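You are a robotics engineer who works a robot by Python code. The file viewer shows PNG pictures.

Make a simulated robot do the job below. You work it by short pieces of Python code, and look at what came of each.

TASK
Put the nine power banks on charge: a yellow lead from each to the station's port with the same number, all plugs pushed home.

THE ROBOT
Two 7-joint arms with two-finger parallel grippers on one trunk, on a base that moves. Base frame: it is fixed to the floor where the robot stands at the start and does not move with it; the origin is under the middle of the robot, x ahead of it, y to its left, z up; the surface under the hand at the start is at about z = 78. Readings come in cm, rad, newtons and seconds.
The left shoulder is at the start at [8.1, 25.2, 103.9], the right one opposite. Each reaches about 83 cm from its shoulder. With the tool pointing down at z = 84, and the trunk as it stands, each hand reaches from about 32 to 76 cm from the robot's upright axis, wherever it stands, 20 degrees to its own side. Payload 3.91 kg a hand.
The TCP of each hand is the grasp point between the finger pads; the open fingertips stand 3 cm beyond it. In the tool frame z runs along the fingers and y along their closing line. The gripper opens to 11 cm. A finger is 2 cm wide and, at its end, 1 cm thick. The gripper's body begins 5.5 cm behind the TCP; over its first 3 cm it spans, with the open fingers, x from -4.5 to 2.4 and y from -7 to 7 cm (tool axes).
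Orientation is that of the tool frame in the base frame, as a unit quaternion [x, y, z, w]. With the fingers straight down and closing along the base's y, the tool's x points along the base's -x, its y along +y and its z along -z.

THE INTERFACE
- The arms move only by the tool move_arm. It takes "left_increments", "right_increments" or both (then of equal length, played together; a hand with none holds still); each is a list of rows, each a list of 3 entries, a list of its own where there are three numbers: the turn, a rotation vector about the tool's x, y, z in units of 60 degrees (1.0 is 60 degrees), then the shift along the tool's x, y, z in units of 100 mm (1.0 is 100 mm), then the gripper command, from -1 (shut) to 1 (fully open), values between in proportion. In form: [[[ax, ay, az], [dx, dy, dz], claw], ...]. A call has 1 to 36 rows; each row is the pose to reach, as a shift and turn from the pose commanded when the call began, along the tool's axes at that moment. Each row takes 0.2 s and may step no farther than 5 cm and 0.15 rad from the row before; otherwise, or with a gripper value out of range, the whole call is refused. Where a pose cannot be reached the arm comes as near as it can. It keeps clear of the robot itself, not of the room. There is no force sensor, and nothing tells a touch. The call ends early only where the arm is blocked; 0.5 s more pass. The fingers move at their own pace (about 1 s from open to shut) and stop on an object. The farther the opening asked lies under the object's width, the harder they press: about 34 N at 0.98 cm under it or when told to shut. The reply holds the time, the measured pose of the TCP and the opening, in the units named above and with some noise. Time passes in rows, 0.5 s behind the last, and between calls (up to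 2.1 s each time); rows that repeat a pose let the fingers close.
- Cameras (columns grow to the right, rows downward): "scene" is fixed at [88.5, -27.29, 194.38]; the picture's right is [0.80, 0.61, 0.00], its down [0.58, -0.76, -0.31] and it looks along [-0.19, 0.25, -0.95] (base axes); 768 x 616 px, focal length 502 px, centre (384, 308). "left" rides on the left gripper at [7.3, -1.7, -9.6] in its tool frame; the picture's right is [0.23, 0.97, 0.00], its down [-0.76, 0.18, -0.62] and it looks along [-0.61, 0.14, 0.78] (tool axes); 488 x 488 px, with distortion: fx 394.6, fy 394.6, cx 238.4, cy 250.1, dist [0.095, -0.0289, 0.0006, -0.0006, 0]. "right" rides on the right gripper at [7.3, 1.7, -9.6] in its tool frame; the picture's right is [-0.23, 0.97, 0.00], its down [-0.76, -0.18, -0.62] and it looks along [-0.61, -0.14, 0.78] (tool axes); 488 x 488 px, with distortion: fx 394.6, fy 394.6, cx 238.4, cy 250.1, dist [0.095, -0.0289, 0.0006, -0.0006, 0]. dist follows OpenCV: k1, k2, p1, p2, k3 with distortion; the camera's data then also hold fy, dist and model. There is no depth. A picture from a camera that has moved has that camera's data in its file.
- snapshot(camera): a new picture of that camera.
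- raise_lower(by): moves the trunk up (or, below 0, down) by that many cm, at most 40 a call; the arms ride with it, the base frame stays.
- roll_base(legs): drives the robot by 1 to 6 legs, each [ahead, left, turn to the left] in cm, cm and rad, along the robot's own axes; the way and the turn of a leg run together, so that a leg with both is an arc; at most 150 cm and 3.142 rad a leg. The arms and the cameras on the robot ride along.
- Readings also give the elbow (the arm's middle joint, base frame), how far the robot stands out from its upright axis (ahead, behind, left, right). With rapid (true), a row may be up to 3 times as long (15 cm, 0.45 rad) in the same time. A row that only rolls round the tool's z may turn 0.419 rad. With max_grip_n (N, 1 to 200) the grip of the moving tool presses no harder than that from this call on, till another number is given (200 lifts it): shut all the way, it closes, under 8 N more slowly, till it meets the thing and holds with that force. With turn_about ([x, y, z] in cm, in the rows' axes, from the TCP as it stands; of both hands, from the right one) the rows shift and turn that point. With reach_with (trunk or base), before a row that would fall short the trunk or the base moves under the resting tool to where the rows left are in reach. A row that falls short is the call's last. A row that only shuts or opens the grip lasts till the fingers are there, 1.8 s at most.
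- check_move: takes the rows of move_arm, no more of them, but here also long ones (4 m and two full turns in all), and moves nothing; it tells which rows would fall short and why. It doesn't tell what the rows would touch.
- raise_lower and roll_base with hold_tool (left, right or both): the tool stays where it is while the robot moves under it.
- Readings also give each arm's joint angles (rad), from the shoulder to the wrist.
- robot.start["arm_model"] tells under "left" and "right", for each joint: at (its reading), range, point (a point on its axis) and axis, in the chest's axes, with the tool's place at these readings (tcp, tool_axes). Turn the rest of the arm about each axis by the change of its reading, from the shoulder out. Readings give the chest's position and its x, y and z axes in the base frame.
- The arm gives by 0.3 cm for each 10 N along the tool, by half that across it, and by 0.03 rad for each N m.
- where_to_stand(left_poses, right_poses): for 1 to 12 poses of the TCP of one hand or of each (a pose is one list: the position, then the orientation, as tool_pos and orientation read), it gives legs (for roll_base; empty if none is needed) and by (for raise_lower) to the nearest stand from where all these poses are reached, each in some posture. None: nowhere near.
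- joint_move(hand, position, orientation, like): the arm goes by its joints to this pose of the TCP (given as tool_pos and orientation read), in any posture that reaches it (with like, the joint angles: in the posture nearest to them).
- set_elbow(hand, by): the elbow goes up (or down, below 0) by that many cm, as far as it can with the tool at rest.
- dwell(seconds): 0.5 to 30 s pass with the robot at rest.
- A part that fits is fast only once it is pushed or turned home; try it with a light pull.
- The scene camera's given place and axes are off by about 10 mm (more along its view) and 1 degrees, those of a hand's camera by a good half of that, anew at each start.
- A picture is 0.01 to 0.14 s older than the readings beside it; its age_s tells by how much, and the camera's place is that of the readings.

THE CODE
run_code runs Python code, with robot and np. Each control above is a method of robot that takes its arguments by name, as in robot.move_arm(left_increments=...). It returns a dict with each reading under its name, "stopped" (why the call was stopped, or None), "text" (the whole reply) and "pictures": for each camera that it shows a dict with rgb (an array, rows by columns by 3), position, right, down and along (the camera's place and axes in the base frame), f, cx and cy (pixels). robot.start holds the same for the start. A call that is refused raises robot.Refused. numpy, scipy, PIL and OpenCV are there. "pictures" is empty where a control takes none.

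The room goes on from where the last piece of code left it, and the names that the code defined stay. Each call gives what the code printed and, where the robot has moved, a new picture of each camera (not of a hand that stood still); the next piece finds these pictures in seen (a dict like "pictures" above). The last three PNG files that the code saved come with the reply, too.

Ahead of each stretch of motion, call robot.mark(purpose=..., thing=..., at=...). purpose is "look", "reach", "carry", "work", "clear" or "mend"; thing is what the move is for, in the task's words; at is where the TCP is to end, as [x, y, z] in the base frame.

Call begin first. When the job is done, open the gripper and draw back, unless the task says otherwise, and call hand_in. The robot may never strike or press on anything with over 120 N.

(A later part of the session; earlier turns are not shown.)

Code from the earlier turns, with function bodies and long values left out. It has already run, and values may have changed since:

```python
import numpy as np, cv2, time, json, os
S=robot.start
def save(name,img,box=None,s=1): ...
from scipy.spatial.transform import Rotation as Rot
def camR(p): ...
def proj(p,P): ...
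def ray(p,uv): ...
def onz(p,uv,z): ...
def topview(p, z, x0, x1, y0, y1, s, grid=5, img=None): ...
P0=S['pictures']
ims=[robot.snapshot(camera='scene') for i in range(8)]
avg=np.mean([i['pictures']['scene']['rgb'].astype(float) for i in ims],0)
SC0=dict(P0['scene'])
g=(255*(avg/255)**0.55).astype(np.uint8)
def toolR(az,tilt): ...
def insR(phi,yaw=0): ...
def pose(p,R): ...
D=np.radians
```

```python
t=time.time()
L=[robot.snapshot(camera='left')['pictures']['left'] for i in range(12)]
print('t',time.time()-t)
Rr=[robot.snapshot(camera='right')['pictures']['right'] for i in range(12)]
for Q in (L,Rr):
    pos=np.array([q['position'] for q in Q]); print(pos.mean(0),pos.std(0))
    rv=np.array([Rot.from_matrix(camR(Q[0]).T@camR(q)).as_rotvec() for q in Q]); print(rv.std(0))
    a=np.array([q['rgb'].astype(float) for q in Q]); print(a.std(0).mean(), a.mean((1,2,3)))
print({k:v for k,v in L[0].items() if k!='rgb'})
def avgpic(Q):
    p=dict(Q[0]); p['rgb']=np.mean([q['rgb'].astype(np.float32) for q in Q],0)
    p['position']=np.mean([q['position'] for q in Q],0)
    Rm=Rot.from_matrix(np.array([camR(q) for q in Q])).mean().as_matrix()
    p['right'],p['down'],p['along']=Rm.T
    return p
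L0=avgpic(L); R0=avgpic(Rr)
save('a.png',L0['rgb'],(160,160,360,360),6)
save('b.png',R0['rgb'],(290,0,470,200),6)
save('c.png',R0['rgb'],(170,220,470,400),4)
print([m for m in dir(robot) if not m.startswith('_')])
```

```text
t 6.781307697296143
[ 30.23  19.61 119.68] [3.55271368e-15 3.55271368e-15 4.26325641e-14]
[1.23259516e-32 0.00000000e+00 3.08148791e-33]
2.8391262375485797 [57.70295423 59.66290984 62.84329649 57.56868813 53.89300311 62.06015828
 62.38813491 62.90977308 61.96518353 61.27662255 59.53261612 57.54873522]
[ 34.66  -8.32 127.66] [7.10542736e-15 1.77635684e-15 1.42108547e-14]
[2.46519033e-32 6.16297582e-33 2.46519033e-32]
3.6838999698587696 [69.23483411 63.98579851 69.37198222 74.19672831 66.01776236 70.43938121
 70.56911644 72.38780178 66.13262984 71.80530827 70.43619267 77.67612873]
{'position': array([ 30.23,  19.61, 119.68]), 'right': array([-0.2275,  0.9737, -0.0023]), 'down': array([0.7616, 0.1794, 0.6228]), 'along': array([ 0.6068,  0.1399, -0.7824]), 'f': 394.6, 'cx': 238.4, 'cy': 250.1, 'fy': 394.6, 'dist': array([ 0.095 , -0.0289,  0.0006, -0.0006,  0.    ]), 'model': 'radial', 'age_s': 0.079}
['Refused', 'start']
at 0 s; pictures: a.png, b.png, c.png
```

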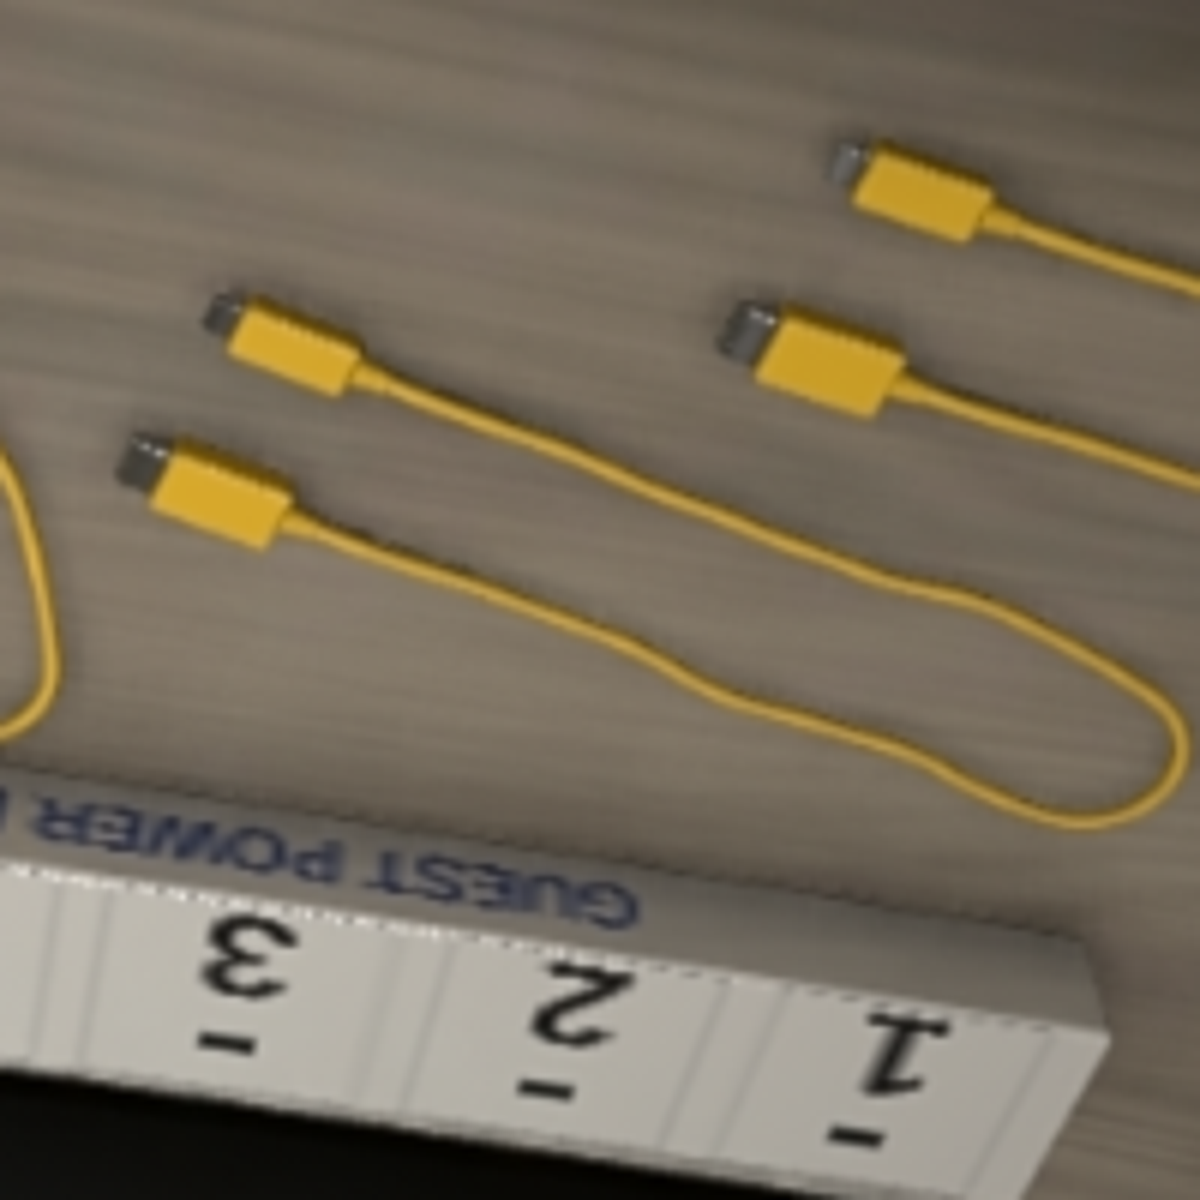

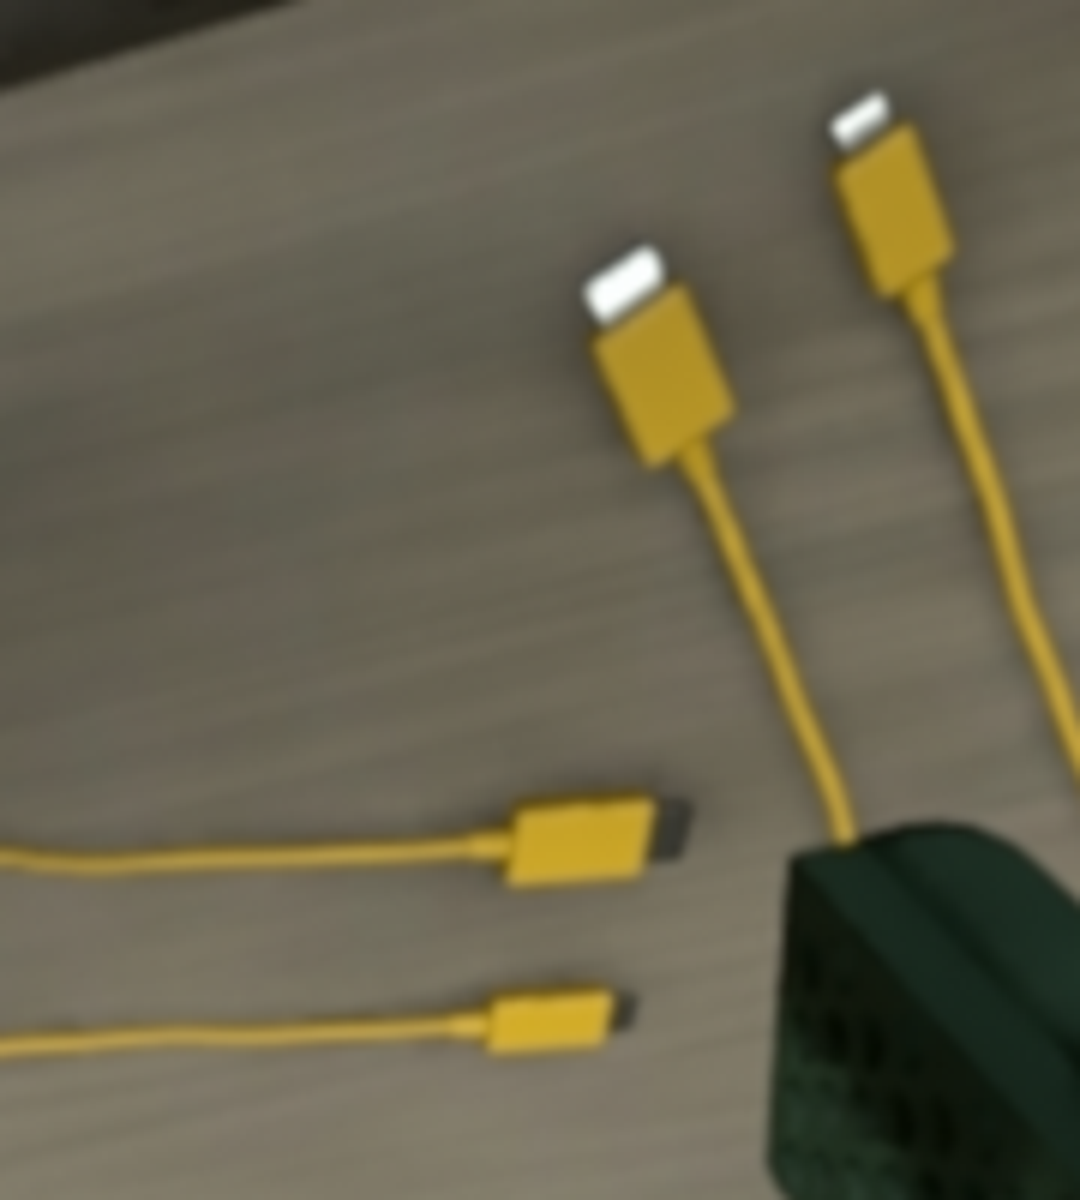

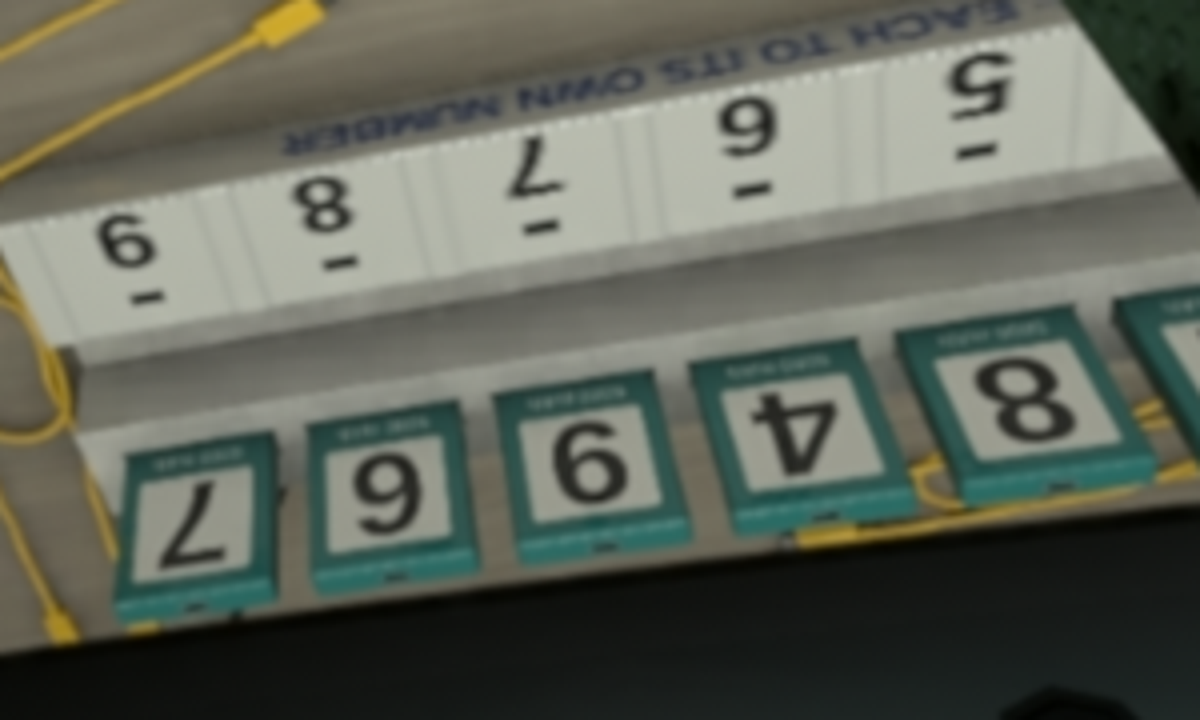

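```python
from scipy import ndimage as ndi
from scipy.optimize import least_squares
def yellowness(rgb):
    a=rgb.astype(float); return (np.minimum(a[...,0],a[...,1]*1.25)-a[...,2])/(a[...,0]+20)
def plugblobs(p,k):
    y=yellowness(p['rgb']); 
    Y=cv2.resize(y,None,fx=4,fy=4,interpolation=cv2.INTER_CUBIC)
    m=(Y>0.42).astype(np.uint8)
    m=cv2.morphologyEx(m,cv2.MORPH_OPEN,cv2.getStructuringElement(cv2.MORPH_ELLIPSE,(k,k)))
    n,l,st,c=cv2.connectedComponentsWithStats(m)
    return [((c[i]+0.5)/4-0.5,st[i,4]/16) for i in range(1,n)]
for nm,p,k in(('scene',SC0,17),('left',L0,29),('right',R0,23)):
    for c,a in plugblobs(p,k): print(nm,c.round(2),round(a),onz(p,c,78.5)[0].round(1))
def darkc(p,uv,r):
    g=p['rgb'].astype(float).mean(2); u,v=uv
    for it in range(4):
        yy,xx=np.mgrid[int(v)-r-2:int(v)+r+3,int(u)-r-2:int(u)+r+3]
        w=g[yy,xx]; msk=((xx-u)**2+(yy-v)**2<=r*r)
        bg=np.percentile(w[msk],70); ww=np.clip(bg-w-0.15*(bg-w[msk].min()),0,None)*msk
        u,v=(ww*xx).sum()/ww.sum(),(ww*yy).sum()/ww.sum()
    return np.array([u,v])
sp=[darkc(SC0,proj(SC0,[75.8+0.24*i,39.4-8.12*i,78.3])[0],5) for i in range(9)]
lp=[darkc(L0,proj(L0,[80.3+0.05*i,42-8.73*i,78.3])[0],6) for i in range(6)]
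rp=[darkc(R0,proj(R0,[80.7+0.12*i,9.4-8.65*i,78.3])[0],5) for i in range(5)]
print(np.round(sp,2),np.round(lp,2),np.round(rp,2))
bs=[darkc(SC0,proj(SC0,[84+0.26*i,45.3-8.79*i,78.3])[0],3) for i in range(9)]
print(np.round(bs,2))
```

```text
scene [408.02 195.09] 58 [52.  31.1 78.5]
scene [419.75 204.8 ] 71 [56.1 30.6 78.5]
scene [402.68 239.44] 56 [58.5 20.  78.5]
scene [413.81 250.45] 76 [62.5 19.2 78.5]
scene [343.14 253.9 ] 62 [48.9  7.7 78.5]
scene [339.25 268.73] 85 [50.7  4.  78.5]
scene [361.78 293.12] 88 [59.1  2.3 78.5]
scene [551.48 301.7 ] 108 [97.2 28.6 78.5]
scene [373.75 304.51] 61 [63.2  1.8 78.5]
scene [566.71 310.03] 76 [101.3  29.   78.5]
scene [543.26 318.38] 28 [97.9 23.7 78.5]
scene [539.62 353.25] 14 [101.7  15.9  78.5]
scene [516.92 358.01] 30 [98.1 11.7 78.5]
scene [508.16 374.53] 74 [98.6  7.1 78.5]
scene [320.96 375.49] 72 [ 64.1 -19.4  78.5]
scene [337.91 381.04] 50 [ 68.  -18.   78.5]
scene [525.76 381.11] 36 [102.6   8.3  78.5]
scene [496.21 398.59] 84 [99.4  0.8 78.5]
scene [513.82 406.58] 118 [103.6   1.7  78.5]
scene [284.35 427.87] 61 [ 65.1 -33.6  78.5]
scene [273.12 443.81] 92 [ 65.4 -37.7  78.5]
scene [316.96 450.49] 26 [ 74.1 -32.9  78.5]
scene [290.98 457.26] 20 [ 70.4 -37.5  78.5]
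scene [354.47 475.35] 200 [ 83.9 -32.   78.5]
scene [307.6 469.3] 28 [ 75.  -37.2  78.5]
scene [331.29 484.52] 23 [ 81.1 -36.5  78.5]
scene [342.52 494.28] 55 [ 84.3 -36.6  78.5]
scene [421.46 535.82] 139 [102.7 -32.9  78.5]
scene [409.94 553.36] 108 [102.8 -37.1  78.5]
left [110.37 117.19] 433 [48.  10.  78.5]
left [ 71.11 120.28] 428 [49.4  6.2 78.5]
left [314.36 192.17] 301 [51.5 33.8 78.5]
left [ 70.38 199.38] 40 [59.2  5.7 78.5]
left [209.54 217.75] 264 [58.  22.3 78.5]
left [298.63 220.15] 351 [55.8 33.2 78.5]
left [ 61.98 221.03] 178 [62.7  4.6 78.5]
left [197.23 242.24] 318 [62.1 21.4 78.5]
right [439.51  38.14] 501 [49.1 10.6 78.5]
right [400.71  64.01] 527 [50.7  6.7 78.5]
right [450.    68.88] 28 [52.6 12.  78.5]
right [384.29 139.38] 417 [59.3  5.  78.5]
right [485.51 157.89] 48 [65.1 17.5 78.5]
right [379.37 169.34] 263 [63.5  4.4 78.5]
right [225.23 204.12] 268 [ 64.  -17.3  78.5]
right [240.88 224.5 ] 181 [ 68.  -15.9  78.5]
right [132.67 226.7 ] 188 [ 64.7 -31.9  78.5]
right [109.48 232.61] 140 [ 64.9 -35.7  78.5]
right [143.21 246.33] 46 [ 68.6 -31.8  78.5]
right [121.74 257.8 ] 49 [ 70.  -36.   78.5]
right [158.53 270.7 ] 54 [ 74.  -31.3  78.5]
right [135.43 279.53] 53 [ 75.  -35.7  78.5]
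right [152.04 303.33] 29 [ 81.  -35.1  78.5]
right [183.75 314.14] 82 [ 85.  -30.5  78.5]
right [160.4  322.46] 94 [ 86.1 -35.4  78.5]
right [378.39 354.39] 101 [104.6   3.5  78.5]
right [184.99 376.24] 83 [103.2 -36.1  78.5]
[[501.94 222.29]
 [485.24 245.66]
 [467.95 269.8 ]
 [450.05 294.78]
 [431.5  320.65]
 [412.32 347.42]
 [392.44 375.21]
 [371.86 403.92]
 [350.45 433.78]] [[302.15 349.05]
 [250.47 341.18]
 [197.37 333.38]
 [142.04 325.6 ]
 [ 83.92 317.72]
 [ 22.09 309.62]] [[413.59 257.39]
 [357.59 267.1 ]
 [304.91 276.36]
 [254.66 285.3 ]
 [206.36 294.02]]
[[542.32 223.6 ]
 [523.97 248.7 ]
 [506.49 275.29]
 [487.34 302.36]
 [467.78 330.65]
 [447.49 360.07]
 [426.56 390.74]
 [404.58 422.64]
 [381.71 455.58]]
at 0 s; pictures: none, as the robot has not moved
```

```python
def corr(p,d):
    # true camera = given camera moved by d (3 shift cm, 3 rotvec) in camera axes
    q=dict(p); Rm=camR(p); U,_,Vt=np.linalg.svd(Rm); Rm=U@Vt
    q['position']=p['position']+Rm@d[:3]
    Rn=Rm@Rot.from_rotvec(d[3:6]).as_matrix(); q['right'],q['down'],q['along']=Rn.T
    return q
obs=[ # name, scene,left,right
('1C',[408.02,195.09],[314.36,192.17],None),('1A',[419.75,204.8],[298.63,220.15],None),
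('2C',[402.68,239.44],[209.54,217.75],None),('2A',[413.81,250.45],[197.23,242.24],None),
('3C',[343.14,253.9],[110.37,117.19],[439.51,38.14]),('3A',[339.25,268.73],None,[400.71,64.01]),
('4A',[361.78,293.12],None,[384.29,139.38]),('4C',[373.75,304.51],None,[379.37,169.34]),
('5A',[320.96,375.49],None,[225.23,204.12]),('5C',[337.91,381.04],None,[240.88,224.5]),
('6C',[284.35,427.87],None,[132.67,226.7])]
bankR={8:[218.8,371.6],7:[269.2,364.0],6:[321.3,356.3],5:[376.3,348.7],4:[435.3,341.5]}
def res(x):
    cs,cl,cr=corr(SC0,x[0:6]),corr(L0,x[6:12]),corr(R0,x[12:18])
    zt,sx,sy,sz,yaw,pit,bx,bz=x[18:26]
    r=list(x[0:3]/1.0)+list(x[3:6]/0.015)+list(x[6:9]/0.5)+list(x[9:12]/0.009)+list(x[12:15]/0.5)+list(x[15:18]/0.009)
    e=np.array([np.sin(yaw),-np.cos(yaw),0]); n=np.array([np.cos(yaw),np.sin(yaw),0])
    pp=np.array([[sx,sy,sz]])+np.arange(-4,5)[:,None]*pit*e
    r+=list(((proj(cs,pp)-sp)/0.2).ravel())+list(((proj(cl,pp[:6])-lp)/0.2).ravel())+list(((proj(cr,pp[4:])-rp)/0.2).ravel())
    bb=pp+n*bx; bb[:,2]=bz
    r+=list(((proj(cs,bb)-bs)/0.5).ravel())
    for i,uv in bankR.items(): r+=list((proj(cr,bb[i])[0]-uv)/0.7)
    for i,(nm,a,b,c) in enumerate(obs):
        P=[x[26+2*i],x[27+2*i],zt]
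        for cam,uv in((cs,a),(cl,b),(cr,c)):
            if uv is not None: r+=list((proj(cam,P)[0]-uv)/0.6)
    return np.array(r)
x0=np.r_[np.zeros(18),78.5,77,9,81.5,0,8,8,90,np.concatenate([onz(SC0,o[1],78.5)[0,:2] for o in obs])]
s=least_squares(res,x0); cov=np.linalg.inv(s.jac.T@s.jac)
np.set_printoptions(precision=3,suppress=True,linewidth=160)
print(s.cost,len(s.fun)); print(s.x[:18].reshape(3,6)); print(s.x[18:26],np.sqrt(np.diag(cov))[18:26]); print(s.x[26:].reshape(-1,2))
DS,DL,DR=s.x[0:6],s.x[6:12],s.x[12:18]
print(s.fun[18:].round(1))
```

```text
12.596202396237588 132
[[-0.048 -1.228  0.004  0.008  0.007  0.011]
 [ 0.236  0.505  0.253  0.004 -0.009 -0.004]
 [-0.633 -0.254  0.067  0.002  0.009 -0.004]]
[79.187 76.483  8.026 82.164  0.018  7.925  8.431 90.833] [0.674 0.573 0.412 0.658 0.006 0.084 0.101 0.595]
[[ 51.614  33.393]
 [ 55.761  32.871]
 [ 57.981  22.126]
 [ 62.068  21.275]
 [ 48.306  10.046]
 [ 49.985   6.26 ]
 [ 58.454   4.628]
 [ 62.551   4.047]
 [ 63.17  -17.217]
 [ 67.12  -15.831]
 [ 63.979 -31.465]]
[ 0.5 -0.2  0.2 -0.1  0.1 -0.  -0.   0.1  0.1  0.   0.   0.   0.  -0.2 -0.2  0.1 -0.  -0.   0.1 -0.2  0.2 -0.1 -0.2 -0.1 -0.2 -0.1 -0.5 -0.   0.1  0.1  0.
  0.2  0.6  0.   0.3 -0.1  0.3 -0.2  0.2 -0.3 -1.2 -0.4  0.6  0.1 -0.7 -0.4  0.   0.1  0.1  0.2  0.2  0.2 -0.1  0.1  0.1 -0.   0.2  0.4 -0.6  0.2 -0.8  0.2
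 -0.4  0.4 -0.3  0.5 -1.  -0.2 -0.1  0.5  0.2 -0.  -0.1  0.7  0.3 -0.1 -0.5  0.6  0.3  0.1 -0.4  1.   0.5 -0.  -0.2  0.   0.1  1.  -0.5 -0.9 -0.5  0.1  0.2
  0.2  0.4 -0.5 -0.3 -0.   0.4 -0.7 -0.4  0.1  0.1 -0.5 -0.2  0.3  0.3 -0.9 -0.5  0.4 -0.7 -0.1  0.3  0.3]
at 0 s; pictures: none, as the robot has not moved
```

```python
AM=S['arm_model']
def skew(a): return np.array([[0,-a[2],a[1]],[a[2],0,-a[0]],[-a[1],a[0],0]])
def rod(a,t):
    K=skew(a); return np.eye(3)+np.sin(t)*K+(1-np.cos(t))*K@K
def orth(M):
    U,_,Vt=np.linalg.svd(M); return U@Vt
MD={}
for h in AM:
    m=AM[h]; ax=np.array(m['axis']); ax/=np.linalg.norm(ax,axis=1,keepdims=True)
    MD[h]=dict(at=np.array(m['at']),rng=np.array(m['range']),pt=np.array(m['point']),ax=ax,tcp=np.array(m['tcp']),R=orth(np.array(m['tool_axes']).T))
def chest_of(r): return np.array(r['chest position']),orth(np.array(r['chest axes']).T)
CH0=chest_of(S)
def fk(h,q,ch):
    m=MD[h]; Rm=ch[1].copy(); t=ch[0].copy(); pts=[];axs=[]
    for i in range(7):
        pts.append(Rm@m['pt'][i]+t); axs.append(Rm@m['ax'][i])
        Ri=rod(m['ax'][i],q[i]-m['at'][i]); t=t+Rm@(m['pt'][i]-Ri@m['pt'][i]); Rm=Rm@Ri
    return Rm@m['tcp']+t,Rm@m['R'],np.array(pts),np.array(axs)
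for h in AM:
    p,Rm,pts,axs=fk(h,S[h+'_joint angles'],CH0); print(p,Rot.from_matrix(Rm).as_quat(),pts.round(1))
    p,Rm,pts,axs=fk(h,np.zeros(7),(np.zeros(3),np.eye(3))); print('zero',p,Rm.round(2),pts.round(1),axs.round(2))
def ik(h,p,Rm,ch,q0,it=60,mid=0.0):
    m=MD[h]; q=np.array(q0,float); lo,hi=m['rng'].T; c=(lo+hi)/2; w=(hi-lo)/2
    for k in range(it):
        pp,RR,pts,axs=fk(h,q,ch)
        e=np.r_[(p-pp)/30,Rot.from_matrix(Rm@RR.T).as_rotvec()]
        J=np.vstack([np.cross(axs,pp-pts).T/30,axs.T])
        Jp=J.T@np.linalg.inv(J@J.T+1e-4*np.eye(6))
        dq=Jp@e
        if mid and k<it-8:
            u=(q-c)/w; dq+=(np.eye(7)-Jp@J)@(-mid*u**5/w)
        n=np.abs(dq).max()
        if n>0.3: dq*=0.3/n
        q=np.clip(q+dq,lo,hi)
        if not mid and np.abs(e).max()<1e-4: break
    pp,RR,pts,axs=fk(h,q,ch)
    err=np.linalg.norm(p-pp)+30*np.linalg.norm(Rot.from_matrix(Rm@RR.T).as_rotvec())
    return q,err,np.minimum(q-lo,hi-q),pts
```

```text
[ 37.484  21.471 110.071] [-0.001  1.    -0.     0.   ] [[  8.   18.2 103.8]
 [  8.   25.2 103.8]
 [ 14.3  32.5 106.5]
 [ 30.3  47.7 114.5]
 [ 34.2  40.1 120.2]
 [ 37.5  21.5 129.1]
 [ 37.5  21.5 123.6]]
zero [  2.014  25.206 -82.99 ] [[-1. -0.  0.]
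 [-0.  1.  0.]
 [-0.  0. -1.]] [[  2.   18.2   0. ]
 [  2.   25.2   0. ]
 [  2.   25.2 -10. ]
 [  5.   25.2 -33.3]
 [  2.   25.2 -43.1]
 [  2.   25.2 -64. ]
 [  2.   25.2 -69.5]] [[ 0. -1.  0.]
 [ 1.  0.  0.]
 [ 0. -0.  1.]
 [ 0. -1. -0.]
 [-0. -0.  1.]
 [ 0. -1. -0.]
 [-0. -0.  1.]]
[ 41.933 -10.125 117.936] [-0.     1.    -0.001 -0.001] [[  8.  -18.2 103.8]
 [  8.  -25.2 103.8]
 [ 15.5 -29.2 109. ]
 [ 33.6 -36.  122.4]
 [ 37.8 -28.6 128.1]
 [ 42.  -10.1 136.9]
 [ 42.  -10.1 131.4]]
zero [  2.016 -25.201 -82.994] [[-1.  0.  0.]
 [ 0.  1.  0.]
 [-0.  0. -1.]] [[  2.  -18.2   0. ]
 [  2.  -25.2   0. ]
 [  2.  -25.2 -10. ]
 [  5.  -25.2 -33.3]
 [  2.  -25.2 -43.1]
 [  2.  -25.2 -64. ]
 [  2.  -25.2 -69.5]] [[ 0. -1.  0.]
 [-1.  0.  0.]
 [ 0. -0. -1.]
 [-0. -1.  0.]
 [ 0.  0. -1.]
 [-0. -1. -0.]
 [ 0.  0. -1.]]
at 0 s; pictures: none, as the robot has not moved
```

```python
def ik_all(h,p,Rm,ch,n=37):
    # analytic SRS: all elbow swivels, both wrist branches
    m=MD[h]; sg=1 if h=='left' else -1
    Rc=ch[1].T@Rm; pc=ch[1].T@(p-ch[0]); W=pc-19.0*Rc[:,2]; Sh=np.array([2,25.2*sg,0]); v=W-Sh; Ld=np.linalg.norm(v)
    a=np.hypot(33.3,3); b=np.hypot(30.7,3)
    cs=(Ld*Ld-a*a-b*b)/(2*a*b)
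    if cs>1: return []
    q4=np.arccos(cs)+np.arctan2(3,33.3)+np.arctan2(3,30.7)
    ax=Z[h]
    E0=np.array([3,0,-33.3]); W0=E0+rod(ax[3],q4)@np.array([-3,0,-30.7])
    u0=W0/Ld; n0=ax[3]; F0=np.c_[u0,n0,np.cross(u0,n0)]
    u=v/Ld; r1=np.cross(u,[0,0,1.]); r1/=np.linalg.norm(r1); r2=np.cross(u,r1)
    out=[]
    for ps in np.linspace(-np.pi,np.pi,n*2,endpoint=False):
        nn=np.cos(ps)*r1+np.sin(ps)*r2; Rs=np.c_[u,nn,np.cross(u,nn)]@F0.T
        e=Rot.from_matrix(Rs).as_euler('YXZ')
        for ee in (e,np.array([e[0]+np.pi,np.pi-e[1],e[2]+np.pi])):
            q13=np.array([ee[0]*ax[0][1],ee[1]*ax[1][0],ee[2]*ax[2][2]]); q13=(q13+np.pi)%(2*np.pi)-np.pi
            if np.any(q13<m['rng'][:3,0]) or np.any(q13>m['rng'][:3,1]): continue
            Rw=(Rs@rod(ax[3],q4)).T@Rc@np.diag([-1,1,-1.])
            w=Rot.from_matrix(Rw).as_euler('ZYZ')
            for ww in (w,np.array([w[0]+np.pi,-w[1],w[2]+np.pi])):
                q57=np.array([ww[0]*ax[4][2],ww[1]*ax[5][1],ww[2]*ax[6][2]]); q57=(q57+np.pi)%(2*np.pi)-np.pi
                q=np.r_[q13,q4,q57]; mg=np.minimum(q-m['rng'][:,0],m['rng'][:,1]-q)
                if mg.min()>0: out.append((q,mg,ch[0]+ch[1]@(Sh+Rs@E0)))
    return out
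Z={h:fk(h,np.zeros(7),(np.zeros(3),np.eye(3)))[3].round() for h in AM}
import warnings; warnings.filterwarnings('ignore')
o=ik_all('left',np.array([60,20,81.]),toolR(D(-90),D(45)),CH0); print(len(o)); print(fk('left',o[0][0],CH0)[:2])
PL={'1A':(55.8,33,-95),'1C':(51.6,33.4,-95),'2A':(62,21.3,-102),'2C':(58,22,-102),'3A':(50,6.3,203),'3C':(48.3,10,203),'4A':(58.5,4.6,82),'4C':(62.5,4,82),
'5A':(63.2,-17.2,109),'5C':(67.1,-15.8,109),'6A':(64,-35.5,180),'6C':(64,-31.5,180),'7A':(101.5,-30,0),'7C':(101.5,-34,0),'8A':(96.5,30.5,92),'8C':(100.5,31,92),'9A':(102.5,4,-88),'9C':(98.5,3,-88)}
T={}
th=D(48)
for k,(x,y,az) in PL.items():
    Rm=toolR(D(az),th); T[k]=(np.array([x,y,79.])-2.3*Rm[:,2],Rm)
for i in (0,2,4,6,8):
    Rm=insR(np.pi/2-th)
    T['P%d'%(i+1)]=(np.array([76.5,39.7-8*i,84.])-2.3*Rm[:,2],Rm)
    T['B%d'%(i+1)]=(np.array([85,39.7-8*i,92.5])-2.3*Rm[:,2],Rm)
def margin(h,p,Rm,ch):
    o=[x for x in ik_all(h,p,Rm,ch,18) if x[2][2]>90]
    if not o: return -1
    return max(min(x[1][[0,1,2,4,5,6]].min(),x[1][3]) for x in o)
for bx,by in [(18,0),(25,0),(32,0),(25,8),(32,8)]:
    ch=(CH0[0]+[bx,by,0],CH0[1]); print('base',bx,by)
    for h in('left','right'):
        print(' ',h,' '.join('%s:%s'%(k,('%.1f'%m if (m:=margin(h,p,Rm,ch))>=0 else '-')) for k,(p,Rm) in T.items()))
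```

```text
80
(array([59.993, 20.02 , 80.967]), array([[-0.   , -1.   ,  0.   ],
       [-0.707,  0.   , -0.707],
       [ 0.707, -0.   , -0.707]]))
base 18 0
  left 1A:0.5 1C:0.4 2A:0.6 2C:0.5 3A:0.6 3C:0.5 4A:0.2 4C:0.2 5A:- 5C:- 6A:- 6C:- 7A:- 7C:- 8A:- 8C:- 9A:- 9C:- P1:0.5 B1:0.8 P3:0.4 B3:0.7 P5:0.5 B5:0.7 P7:0.4 B7:0.3 P9:- B9:-
  right 1A:- 1C:- 2A:- 2C:- 3A:0.2 3C:0.1 4A:0.3 4C:0.5 5A:0.7 5C:0.9 6A:0.2 6C:0.2 7A:0.8 7C:0.8 8A:- 8C:- 9A:- 9C:- P1:- B1:- P3:- B3:- P5:0.4 B5:0.4 P7:0.5 B7:0.7 P9:0.4 B9:0.7
base 25 0
  left 1A:0.3 1C:0.3 2A:0.4 2C:0.2 3A:0.4 3C:0.3 4A:0.1 4C:0.1 5A:- 5C:- 6A:- 6C:- 7A:- 7C:- 8A:- 8C:- 9A:- 9C:- P1:0.3 B1:0.6 P3:0.1 B3:0.4 P5:0.3 B5:0.5 P7:0.4 B7:0.4 P9:- B9:-
  right 1A:- 1C:- 2A:- 2C:- 3A:0.3 3C:0.2 4A:0.1 4C:0.2 5A:0.4 5C:0.6 6A:0.2 6C:0.2 7A:0.8 7C:0.7 8A:- 8C:- 9A:- 9C:- P1:- B1:- P3:- B3:- P5:0.4 B5:0.4 P7:0.3 B7:0.5 P9:0.1 B9:0.4
base 32 0
  left 1A:0.2 1C:0.1 2A:0.1 2C:0.0 3A:0.1 3C:0.0 4A:0.1 4C:0.1 5A:- 5C:- 6A:- 6C:- 7A:- 7C:- 8A:0.3 8C:0.3 9A:0.5 9C:0.8 P1:0.0 B1:0.3 P3:- B3:0.2 P5:0.1 B5:0.4 P7:0.3 B7:0.4 P9:- B9:-
  right 1A:- 1C:- 2A:- 2C:- 3A:0.3 3C:0.2 4A:- 4C:0.0 5A:0.2 5C:0.3 6A:0.3 6C:0.4 7A:0.8 7C:0.9 8A:- 8C:- 9A:- 9C:- P1:- B1:- P3:- B3:- P5:0.3 B5:0.4 P7:0.1 B7:0.3 P9:- B9:0.2
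base 25 8
  left 1A:0.2 1C:0.1 2A:0.3 2C:0.2 3A:0.5 3C:0.4 4A:- 4C:- 5A:- 5C:- 6A:- 6C:- 7A:- 7C:- 8A:- 8C:- 9A:- 9C:- P1:0.2 B1:0.5 P3:0.2 B3:0.5 P5:0.5 B5:0.5 P7:0.2 B7:0.1 P9:- B9:-
  right 1A:- 1C:- 2A:- 2C:- 3A:0.5 3C:0.4 4A:0.0 4C:0.1 5A:0.5 5C:0.6 6A:0.3 6C:0.2 7A:0.7 7C:0.8 8A:- 8C:- 9A:- 9C:- P1:- B1:- P3:0.2 B3:0.2 P5:0.5 B5:0.5 P7:0.2 B7:0.5 P9:0.2 B9:0.5
base 32 8
  left 1A:- 1C:- 2A:0.1 2C:- 3A:0.3 3C:0.2 4A:- 4C:- 5A:- 5C:- 6A:- 6C:- 7A:- 7C:- 8A:0.3 8C:- 9A:0.2 9C:0.6 P1:- B1:0.2 P3:- B3:0.2 P5:0.3 B5:0.5 P7:0.1 B7:0.2 P9:- B9:-
  right 1A:- 1C:- 2A:- 2C:- 3A:0.5 3C:0.4 4A:- 4C:- 5A:0.3 5C:0.4 6A:0.4 6C:0.3 7A:0.8 7C:0.7 8A:- 8C:- 9A:- 9C:- P1:- B1:- P3:0.1 B3:0.2 P5:0.3 B5:0.5 P7:- B7:0.2 P9:- B9:0.2
at 0 s; pictures: none, as the robot has not moved
```

```python
import pickle
LOG=[]; ST={}
def keep(r,tag=''):
    if 'left_tool_pos' in r:
        ST.clear(); ST.update({k:v for k,v in r.items() if k!='pictures'}); LOG.append((tag,dict(ST)))
    if r.get('stopped'): print('STOPPED:',r['stopped'])
    return r
keep(S,'start')
PICS={'S0':dict(SC0,cam='scene'),'L0':dict(L0,cam='left',st=dict(ST)),'R0':dict(R0,cam='right',st=dict(ST))}
def snap(cam,name,n=6):
    Q=[robot.snapshot(camera=cam)['pictures'][cam] for i in range(n)]
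    p=avgpic(Q); p['cam']=cam; p['st']=dict(ST); PICS[name]=p; return p
def bright(a,g=0.6): return (255*(np.clip(a,0,255)/255)**g).astype(np.uint8)
robot.mark(purpose='reach',thing='yellow lead',at=[62,24,81])
r=keep(robot.roll_base(legs=[[16,0,0]]),'base16'); print(r['text'])
l=snap('left','L1'); rr=snap('right','R1'); sc=snap('scene','S1')
save('a.png',bright(l['rgb'][::-1,::-1],0.8),None,2)
save('b.png',bright(rr['rgb'][::-1,::-1],0.8),None,2)
```

```text
time_s: 1.8
left_tool_pos: [53.55, 21.58, 110.04]
left_orientation: [-0.002, 1.0, 0.0, 0.0]
left_width: 11.03
left_joint angles: [2.557, 0.822, -1.192, 2.03, 2.162, -2.011, 1.398]
left_elbow: [46.19, 47.81, 114.38]
right_tool_pos: [57.95, -9.82, 118.02]
right_orientation: [-0.002, 1.0, 0.0, 0.0]
right_width: 11.0
right_joint angles: [2.761, 0.415, -1.332, 1.559, -0.965, 2.011, -1.791]
right_elbow: [49.94, -35.81, 122.45]
trunk travel left (down, up): [-30.0, 21.4]
robot x, y, heading: [15.69, -0.03, 0.001]
stands out: [46.6, 31.5, 55.0, 43.2]
chest position: [22.5, -0.06, 104.91]
chest axes: [[0.8324, 0.0032, -0.5542], [-0.0039, 1.0, 0.0], [0.5542, 0.0022, 0.8324]]
at 2 s; pictures: scene, right, left, a.png, b.png
```

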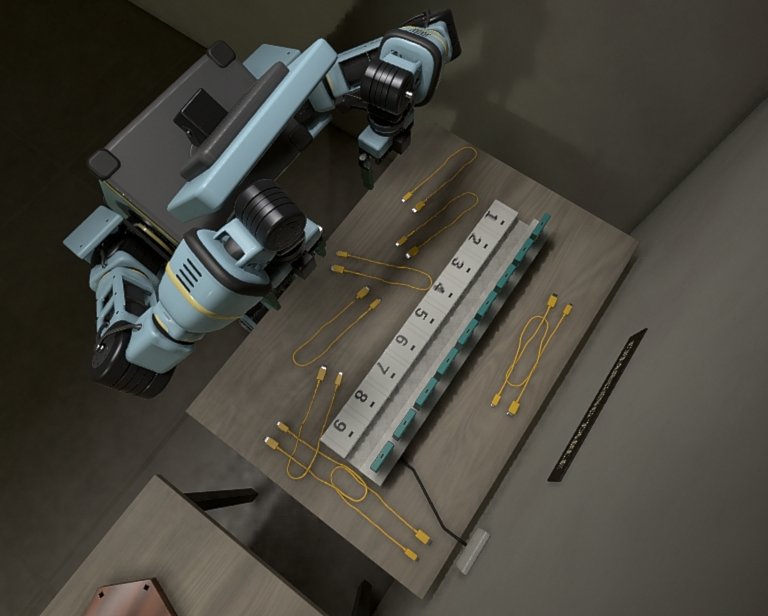

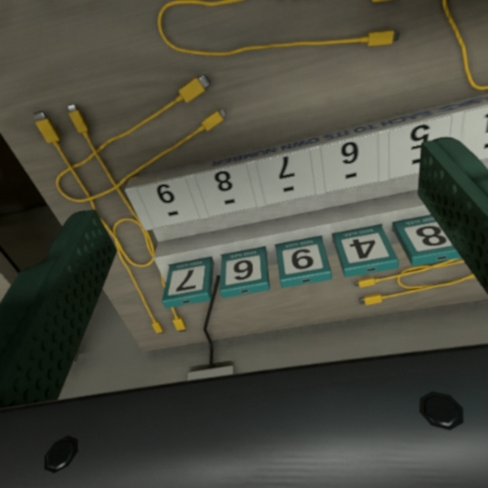

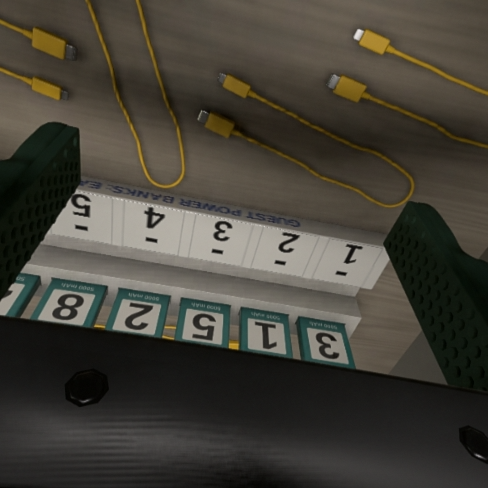

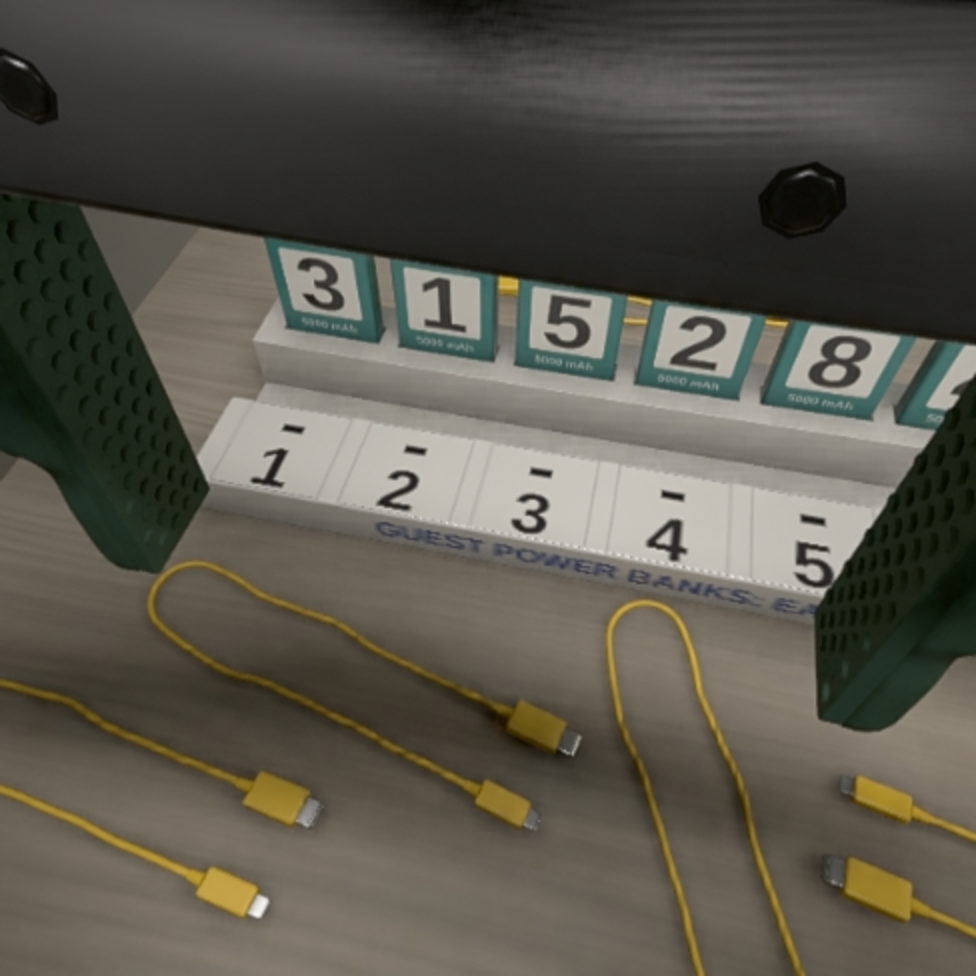

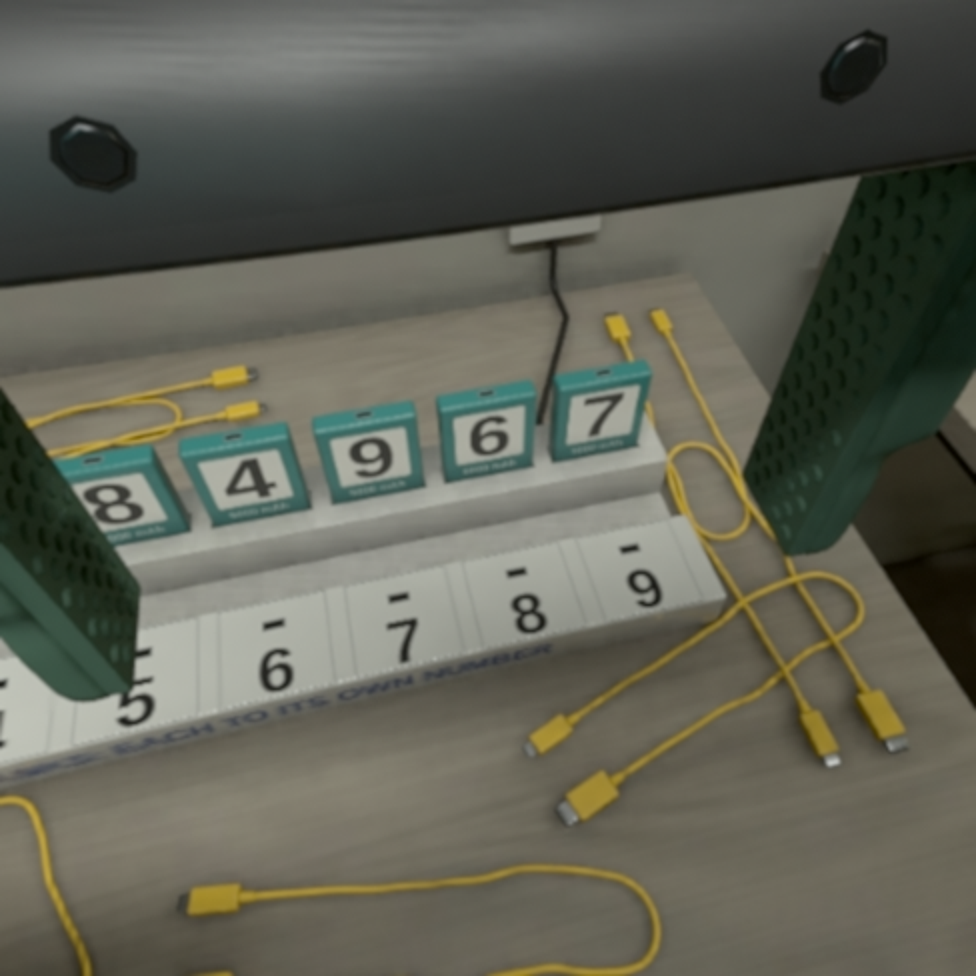

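```python
def tool_of(st,h): return np.array(st[h+'_tool_pos']),Rot.from_quat(st[h+'_orientation']).as_matrix()
for n in ('L0','L1','R0','R1'):
    p=PICS[n]; tp,tR=tool_of(p['st'],p['cam']); print(n,(p['position']-tp)@tR,(tR.T@camR(p)).T.ravel().round(4))
def bez(C,t):
    C=[np.asarray(c,float) for c in C]
    P=np.array(C)[None].repeat(len(t),0)
    while P.shape[1]>1: P=P[:,:-1]*(1-t)[:,None,None]+P[:,1:]*t[:,None,None]
    return P[:,0]
def sstep(t,a=0,b=1):
    u=np.clip((t-a)/(b-a),0,1); return u*u*(3-2*u)
def gcmd(w): return float(np.clip(w/5.5-1,-1,1))
GR={'left':1.0,'right':1.0}
def dense(p0,R0,ctrl,R1,rw=(0,1),Rvia=None,N=400):
    t=np.linspace(0,1,N); P=bez([p0]+list(ctrl),t)
    u=np.clip((t-rw[0])/(rw[1]-rw[0]),0,1)
    if rw!=(0,1): u=0.5*u+0.5*sstep(u)
    if Rvia is None:
        rv=Rot.from_matrix(R0.T@R1).as_rotvec(); Rs=R0@Rot.from_rotvec(u[:,None]*rv).as_matrix()
    else: Rs=np.array([Rvia(x) for x in u])
    return P,Rs
def timing(P,Rs,v=4.2,w=0.135,ramp=2.0,nmin=1):
    dp=np.linalg.norm(np.diff(P,axis=0),axis=1); dr=np.linalg.norm(Rot.from_matrix(np.einsum('nji,njk->nik',Rs[:-1],Rs[1:])).as_rotvec(),axis=1)
    s=np.r_[0,np.cumsum(np.maximum(dp/v,dr/w)+1e-9)]; Lt=s[-1]
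    n=max(nmin,int(np.ceil(Lt+ramp)) if Lt>0.25 else 2)
    k=np.arange(n)+0.5; vel=np.minimum(1,np.minimum(k,n-k)/max(ramp,0.5)); cs=np.cumsum(vel)/vel.sum()*Lt
    tt=np.interp(cs,s,np.arange(len(s))); i=np.minimum(tt.astype(int),len(s)-2); f=tt-i
    Pn=P[i]*(1-f)[:,None]+P[i+1]*f[:,None]; Rn=np.array([orth(Rs[a]*(1-b)+Rs[a+1]*b) for a,b in zip(i,f)])
    return Pn,Rn
def rows_of(p0,R0,Pn,Rn,g):
    g=np.broadcast_to(g,len(Pn))
    return [[[float(x) for x in Rot.from_matrix(R0.T@Rm).as_rotvec()/(np.pi/3)],[float(x) for x in (p-p0)@R0/10],float(gg)] for p,Rm,gg in zip(Pn,Rn,g)]
def simq(h,Pn,Rn,ch=None,q=None,mid=0.05,show=True):
    ch=ch or chest_of(ST); q=np.array(ST[h+'_joint angles'] if q is None else q); out=[]
    for p,Rm in zip(Pn,Rn):
        q,err,mg,pts=ik(h,p,Rm,ch,q,it=20,mid=mid); out.append((q,err,mg,pts))
        if show: print(p.round(1),q.round(2),'err %.2f'%err,'mg %.2f'%mg.min(),'elb',pts[3].round(0),'wr',pts[5].round(0))
    return out
DIM={'A':dict(L=2.9,W=1.9,T=0.9,m=0.95,s=1.85),'C':dict(L=2.5,W=1.4,T=0.7,m=0.65,s=1.65)}
ZT=78.3
def grasp_pose(c,az,kind,th,clear=0.08):
    # c: centre of the plug body (x,y); low finger corner s behind the body's front, 'clear' above the table
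    Rm=toolR(az,th); d=np.array([np.cos(az),np.sin(az),0]); k=DIM[kind]
    corner=np.array([c[0],c[1],ZT+clear])+d*(k['L']/2-k['s'])
    return corner-Rm@np.array([-1,0,3.]),Rm
pg,Rg=grasp_pose((62.2,21.3),D(-102),'A',D(50)); print(pg)
p0,R0_=tool_of(ST,'left')
pv=pg+[0,0,9]-2*Rg[:,2]
Pn,Rn=timing(*dense(p0,R0_,[pv+[-2,0,8],pv],Rg))
o=simq('left',Pn,Rn)
print(robot.check_move(left_increments=rows_of(p0,R0_,Pn,Rn,0))['text'])
```

```text
L0 [ 7.384 -1.935 -9.51 ] [ 0.226  0.974  0.002 -0.762  0.178 -0.623 -0.607  0.139  0.782]
L1 [ 7.397 -1.77  -9.67 ] [ 0.227  0.974  0.002 -0.762  0.179 -0.622 -0.606  0.14   0.783]
R0 [ 7.313  1.715 -9.7  ] [-0.228  0.974  0.002 -0.762 -0.177 -0.623 -0.606 -0.143  0.782]
R1 [ 7.163  1.699 -9.49 ] [-0.23   0.973  0.001 -0.762 -0.179 -0.622 -0.606 -0.143  0.783]
[62.627 23.31  81.074]
[ 53.9  21.7 109.6] [ 2.57  0.84 -1.23  2.02  2.17 -1.99  1.4 ] err 0.00 mg 0.02 elb [ 46.  48. 114.] wr [ 54.  22. 129.]
[ 54.7  22.1 108.3] [ 2.55  0.87 -1.27  2.01  2.17 -1.95  1.42] err 0.00 mg 0.06 elb [ 46.  49. 114.] wr [ 56.  23. 127.]
[ 55.9  22.6 106.6] [ 2.51  0.9  -1.3   1.98  2.17 -1.9   1.46] err 0.00 mg 0.11 elb [ 45.  50. 112.] wr [ 58.  25. 125.]
[ 56.9  23.  104.9] [ 2.47  0.94 -1.33  1.96  2.17 -1.85  1.5 ] err 0.00 mg 0.16 elb [ 45.  50. 111.] wr [ 60.  26. 123.]
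[ 57.9  23.4 103.2] [ 2.42  0.97 -1.35  1.93  2.18 -1.8   1.55] err 0.00 mg 0.21 elb [ 44.  51. 110.] wr [ 62.  28. 121.]
[ 58.8  23.7 101.6] [ 2.38  0.99 -1.37  1.9   2.19 -1.75  1.59] err 0.00 mg 0.26 elb [ 44.  52. 109.] wr [ 63.  30. 119.]
[ 59.6  24.  100. ] [ 2.33  1.02 -1.38  1.88  2.2  -1.69  1.63] err 0.00 mg 0.32 elb [ 43.  52. 108.] wr [ 64.  31. 117.]
[60.3 24.2 98.5] [ 2.28  1.05 -1.39  1.86  2.22 -1.63  1.67] err 0.00 mg 0.37 elb [ 43.  53. 107.] wr [ 65.  33. 115.]
[61.  24.5 97. ] [ 2.22  1.07 -1.39  1.84  2.24 -1.57  1.72] err 0.00 mg 0.43 elb [ 42.  53. 106.] wr [ 66.  34. 113.]
[61.6 24.6 95.5] [ 2.17  1.1  -1.39  1.83  2.26 -1.51  1.76] err 0.00 mg 0.50 elb [ 42.  54. 105.] wr [ 66.  36. 110.]
[62.1 24.7 94.1] [ 2.11  1.12 -1.39  1.82  2.28 -1.44  1.81] err 0.00 mg 0.57 elb [ 41.  54. 104.] wr [ 66.  37. 108.]
[62.6 24.8 92.7] [ 2.06  1.15 -1.38  1.81  2.31 -1.37  1.85] err 0.00 mg 0.55 elb [ 40.  54. 103.] wr [ 66.  38. 106.]
[62.9 24.8 91.7] [ 2.01  1.17 -1.38  1.82  2.33 -1.31  1.89] err 0.00 mg 0.53 elb [ 40.  55. 102.] wr [ 66.  39. 104.]
[62.9 24.8 91.4] [ 1.99  1.17 -1.36  1.82  2.33 -1.3   1.9 ] err 0.00 mg 0.53 elb [ 39.  55. 102.] wr [ 66.  39. 104.]
every row is in reach
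at 2 s; pictures: scene
```

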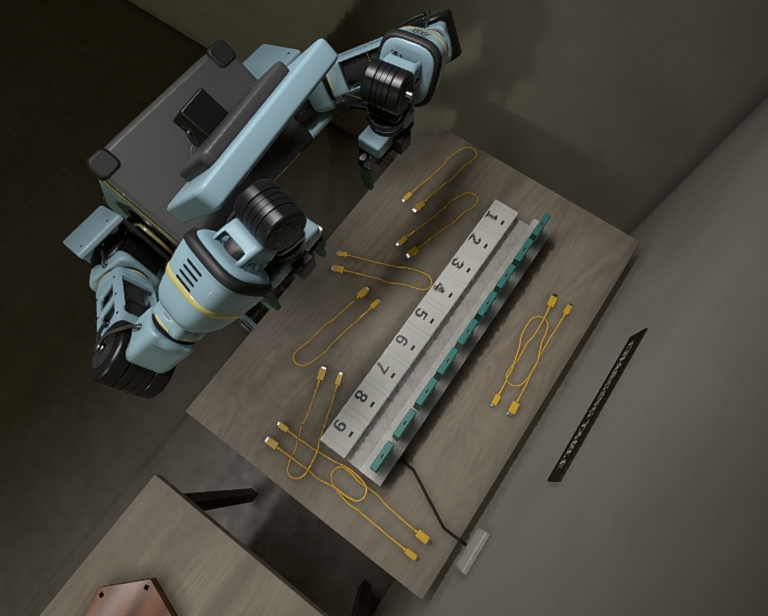

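```python
def ins_pose(port,kind,th,gap=0.0,yaw=0.018):
    # TCP pose with the plug's body front 'gap' above the port plane
    Rm=insR(np.pi/2-th,yaw); k=DIM[kind]
    pg,Rg=grasp_pose((0,0),0,kind,th); front=Rg.T@(np.array([k['L']/2,0,ZT+k['T']/2])-pg)
    return np.array(port)+[0,0,gap]-Rm@front,Rm
def Pp(i): return np.array([76.5+0.143*(i-5),8.0-7.95*(i-5),82.0])
def Bp(i): return Pp(i)+[8.45,0.15,8.7]
def seq(h,poses,ch,q,names):
    for (a,b),nm in zip(zip(poses[:-1],poses[1:]),names):
        Pn,Rn=timing(*dense(a[0],a[1],[a[0]+[0,0,8],b[0]+[0,0,8],b[0]],b[1]))
        o=simq(h,Pn,Rn,ch,q,show=False); q=o[-1][0]
        print(' ',nm,len(Pn),q.round(2),'maxerr %.1f'%max(x[1] for x in o),'minmg %.2f'%min(x[2].min() for x in o),'j',np.argmin(np.min([x[2] for x in o],0))+1,'elb',o[-1][3][3].round(0))
    return q
ch=chest_of(ST); th=D(50)
def G(k,th=th): return grasp_pose(PL[k][:2],D(PL[k][2]),k[1],th)
for h,items in(('left',[('2A',2),('2C',4),('1A',1),('1C',2),('3A',5),('3C',3)]),('right',[('4A',6),('4C',8),('5A',7),('5C',9),('6A',9),('6C',7),('7A',8),('7C',5)])):
    poses=[tool_of(ST,h)]; names=[]
    for k,i in items:
        poses+=[G(k),ins_pose(Pp(i) if k[1]=='A' else Bp(i),k[1],th)]; names+=[k,'->%d'%i]
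    print(h); seq(h,poses,ch,ST[h+'_joint angles'],names)
```

```text
left
  2A 14 [ 1.8   1.13 -1.43  1.8   2.24 -1.13  1.76] maxerr 0.0 minmg 0.01 j 6 elb [40. 54. 98.]
  ->2 17 [ 1.96  1.13 -1.45  2.06  0.87 -1.17  1.06] maxerr 0.0 minmg 0.46 j 4 elb [ 40.  54. 101.]
  2C 17 [ 1.65  1.23 -1.29  1.95  2.19 -1.12  1.8 ] maxerr 0.0 minmg 0.46 j 4 elb [36. 56. 98.]
  ->4 17 [ 2.21  0.6  -1.5   1.68  1.   -1.35  1.14] maxerr 0.0 minmg 0.45 j 6 elb [ 53.  41. 106.]
  1A 18 [ 1.63  1.5  -1.34  1.89  2.36 -1.17  1.56] maxerr 0.0 minmg 0.46 j 6 elb [ 29.  58. 102.]
  ->1 18 [ 1.78  1.29 -1.24  1.98  0.97 -1.06  0.82] maxerr 0.0 minmg 0.52 j 5 elb [ 36.  56. 100.]
  1C 18 [ 1.56  1.62 -1.33  2.    2.39 -1.12  1.5 ] maxerr 0.0 minmg 0.44 j 4 elb [ 25.  59. 104.]
  ->2 18 [ 2.04  0.93 -1.27  1.71  1.04 -1.28  0.8 ] maxerr 0.0 minmg 0.40 j 6 elb [ 46.  50. 102.]
  3A 15 [ 1.84  0.57 -1.49  1.81  2.17 -1.51  1.59] maxerr 0.0 minmg 0.24 j 6 elb [52. 41. 95.]
  ->5 14 [ 2.19  0.46 -1.73  1.91  0.85 -1.39  1.58] maxerr 0.0 minmg 0.45 j 6 elb [ 55.  38. 104.]
  3C 14 [ 1.86  0.69 -1.52  1.91  2.18 -1.5   1.56] maxerr 0.0 minmg 0.43 j 6 elb [50. 44. 96.]
  ->3 15 [ 2.22  0.79 -1.52  1.73  1.05 -1.27  1.02] maxerr 0.0 minmg 0.34 j 6 elb [ 50.  47. 106.]
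right
  4A 16 [ 1.91  0.63 -1.65  2.14 -1.99  0.63  0.17] maxerr 0.0 minmg 0.01 j 6 elb [ 52. -42.  96.]
  ->6 19 [ 2.31  0.22 -1.85  1.76 -2.19  1.31 -1.46] maxerr 0.0 minmg 0.38 j 4 elb [ 57. -30. 108.]
  4C 19 [ 1.7   0.61 -1.36  2.   -1.85  0.8  -0.12] maxerr 0.0 minmg 0.51 j 4 elb [ 51. -42.  91.]
  ->8 19 [ 2.29  0.6  -1.61  1.66 -2.08  1.26 -2.  ] maxerr 0.0 minmg 0.51 j 4 elb [ 53. -41. 107.]
  5A 17 [ 1.79  0.98 -1.38  1.73 -0.94  1.2  -1.37] maxerr 0.0 minmg 0.51 j 6 elb [ 44. -51.  97.]
  ->7 17 [ 2.21  0.48 -1.75  1.91 -2.28  1.35 -1.58] maxerr 0.0 minmg 0.58 j 5 elb [ 55. -38. 105.]
  5C 17 [ 1.8   0.86 -1.36  1.56 -0.94  1.26 -1.39] maxerr 0.0 minmg 0.60 j 6 elb [ 47. -49.  96.]
  ->9 17 [ 2.25  0.78 -1.55  1.7  -2.07  1.22 -2.16] maxerr 0.0 minmg 0.49 j 6 elb [ 50. -46. 106.]
  6A 14 [ 2.21  0.64 -2.06  1.06 -0.99  2.01 -2.77] maxerr 0.5 minmg 0.00 j 6 elb [ 53. -43. 104.]
  ->9 14 [ 2.2   0.93 -1.74  2.05 -2.28  1.17 -1.86] maxerr 0.0 minmg 0.01 j 6 elb [ 47. -50. 104.]
  6C 14 [ 2.18  0.61 -1.98  1.1  -0.98  2.01 -2.66] maxerr 0.2 minmg 0.00 j 6 elb [ 53. -42. 103.]
  ->7 14 [ 2.4   0.38 -1.77  1.56 -2.01  1.22 -1.85] maxerr 0.0 minmg 0.02 j 6 elb [ 55. -35. 111.]
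  7A 26 [ 2.22  0.37 -2.28  0.76 -1.57  0.36 -3.  ] maxerr 77.2 minmg 0.00 j 3 elb [ 56. -35. 104.]
  ->8 26 [ 2.24  0.71 -1.79  2.01 -2.29  1.25 -1.67] maxerr 75.8 minmg 0.00 j 3 elb [ 52. -44. 105.]
  7C 26 [ 2.15  0.45 -2.08  0.71 -1.57  0.41 -3.  ] maxerr 83.6 minmg 0.00 j 3 elb [ 55. -37. 102.]
  ->5 26 [ 2.39 -0.08 -1.77  1.15 -1.95  1.24 -1.81] maxerr 82.1 minmg 0.00 j 3 elb [ 56. -20. 111.]
at 2 s; pictures: none, as the robot has not moved
```

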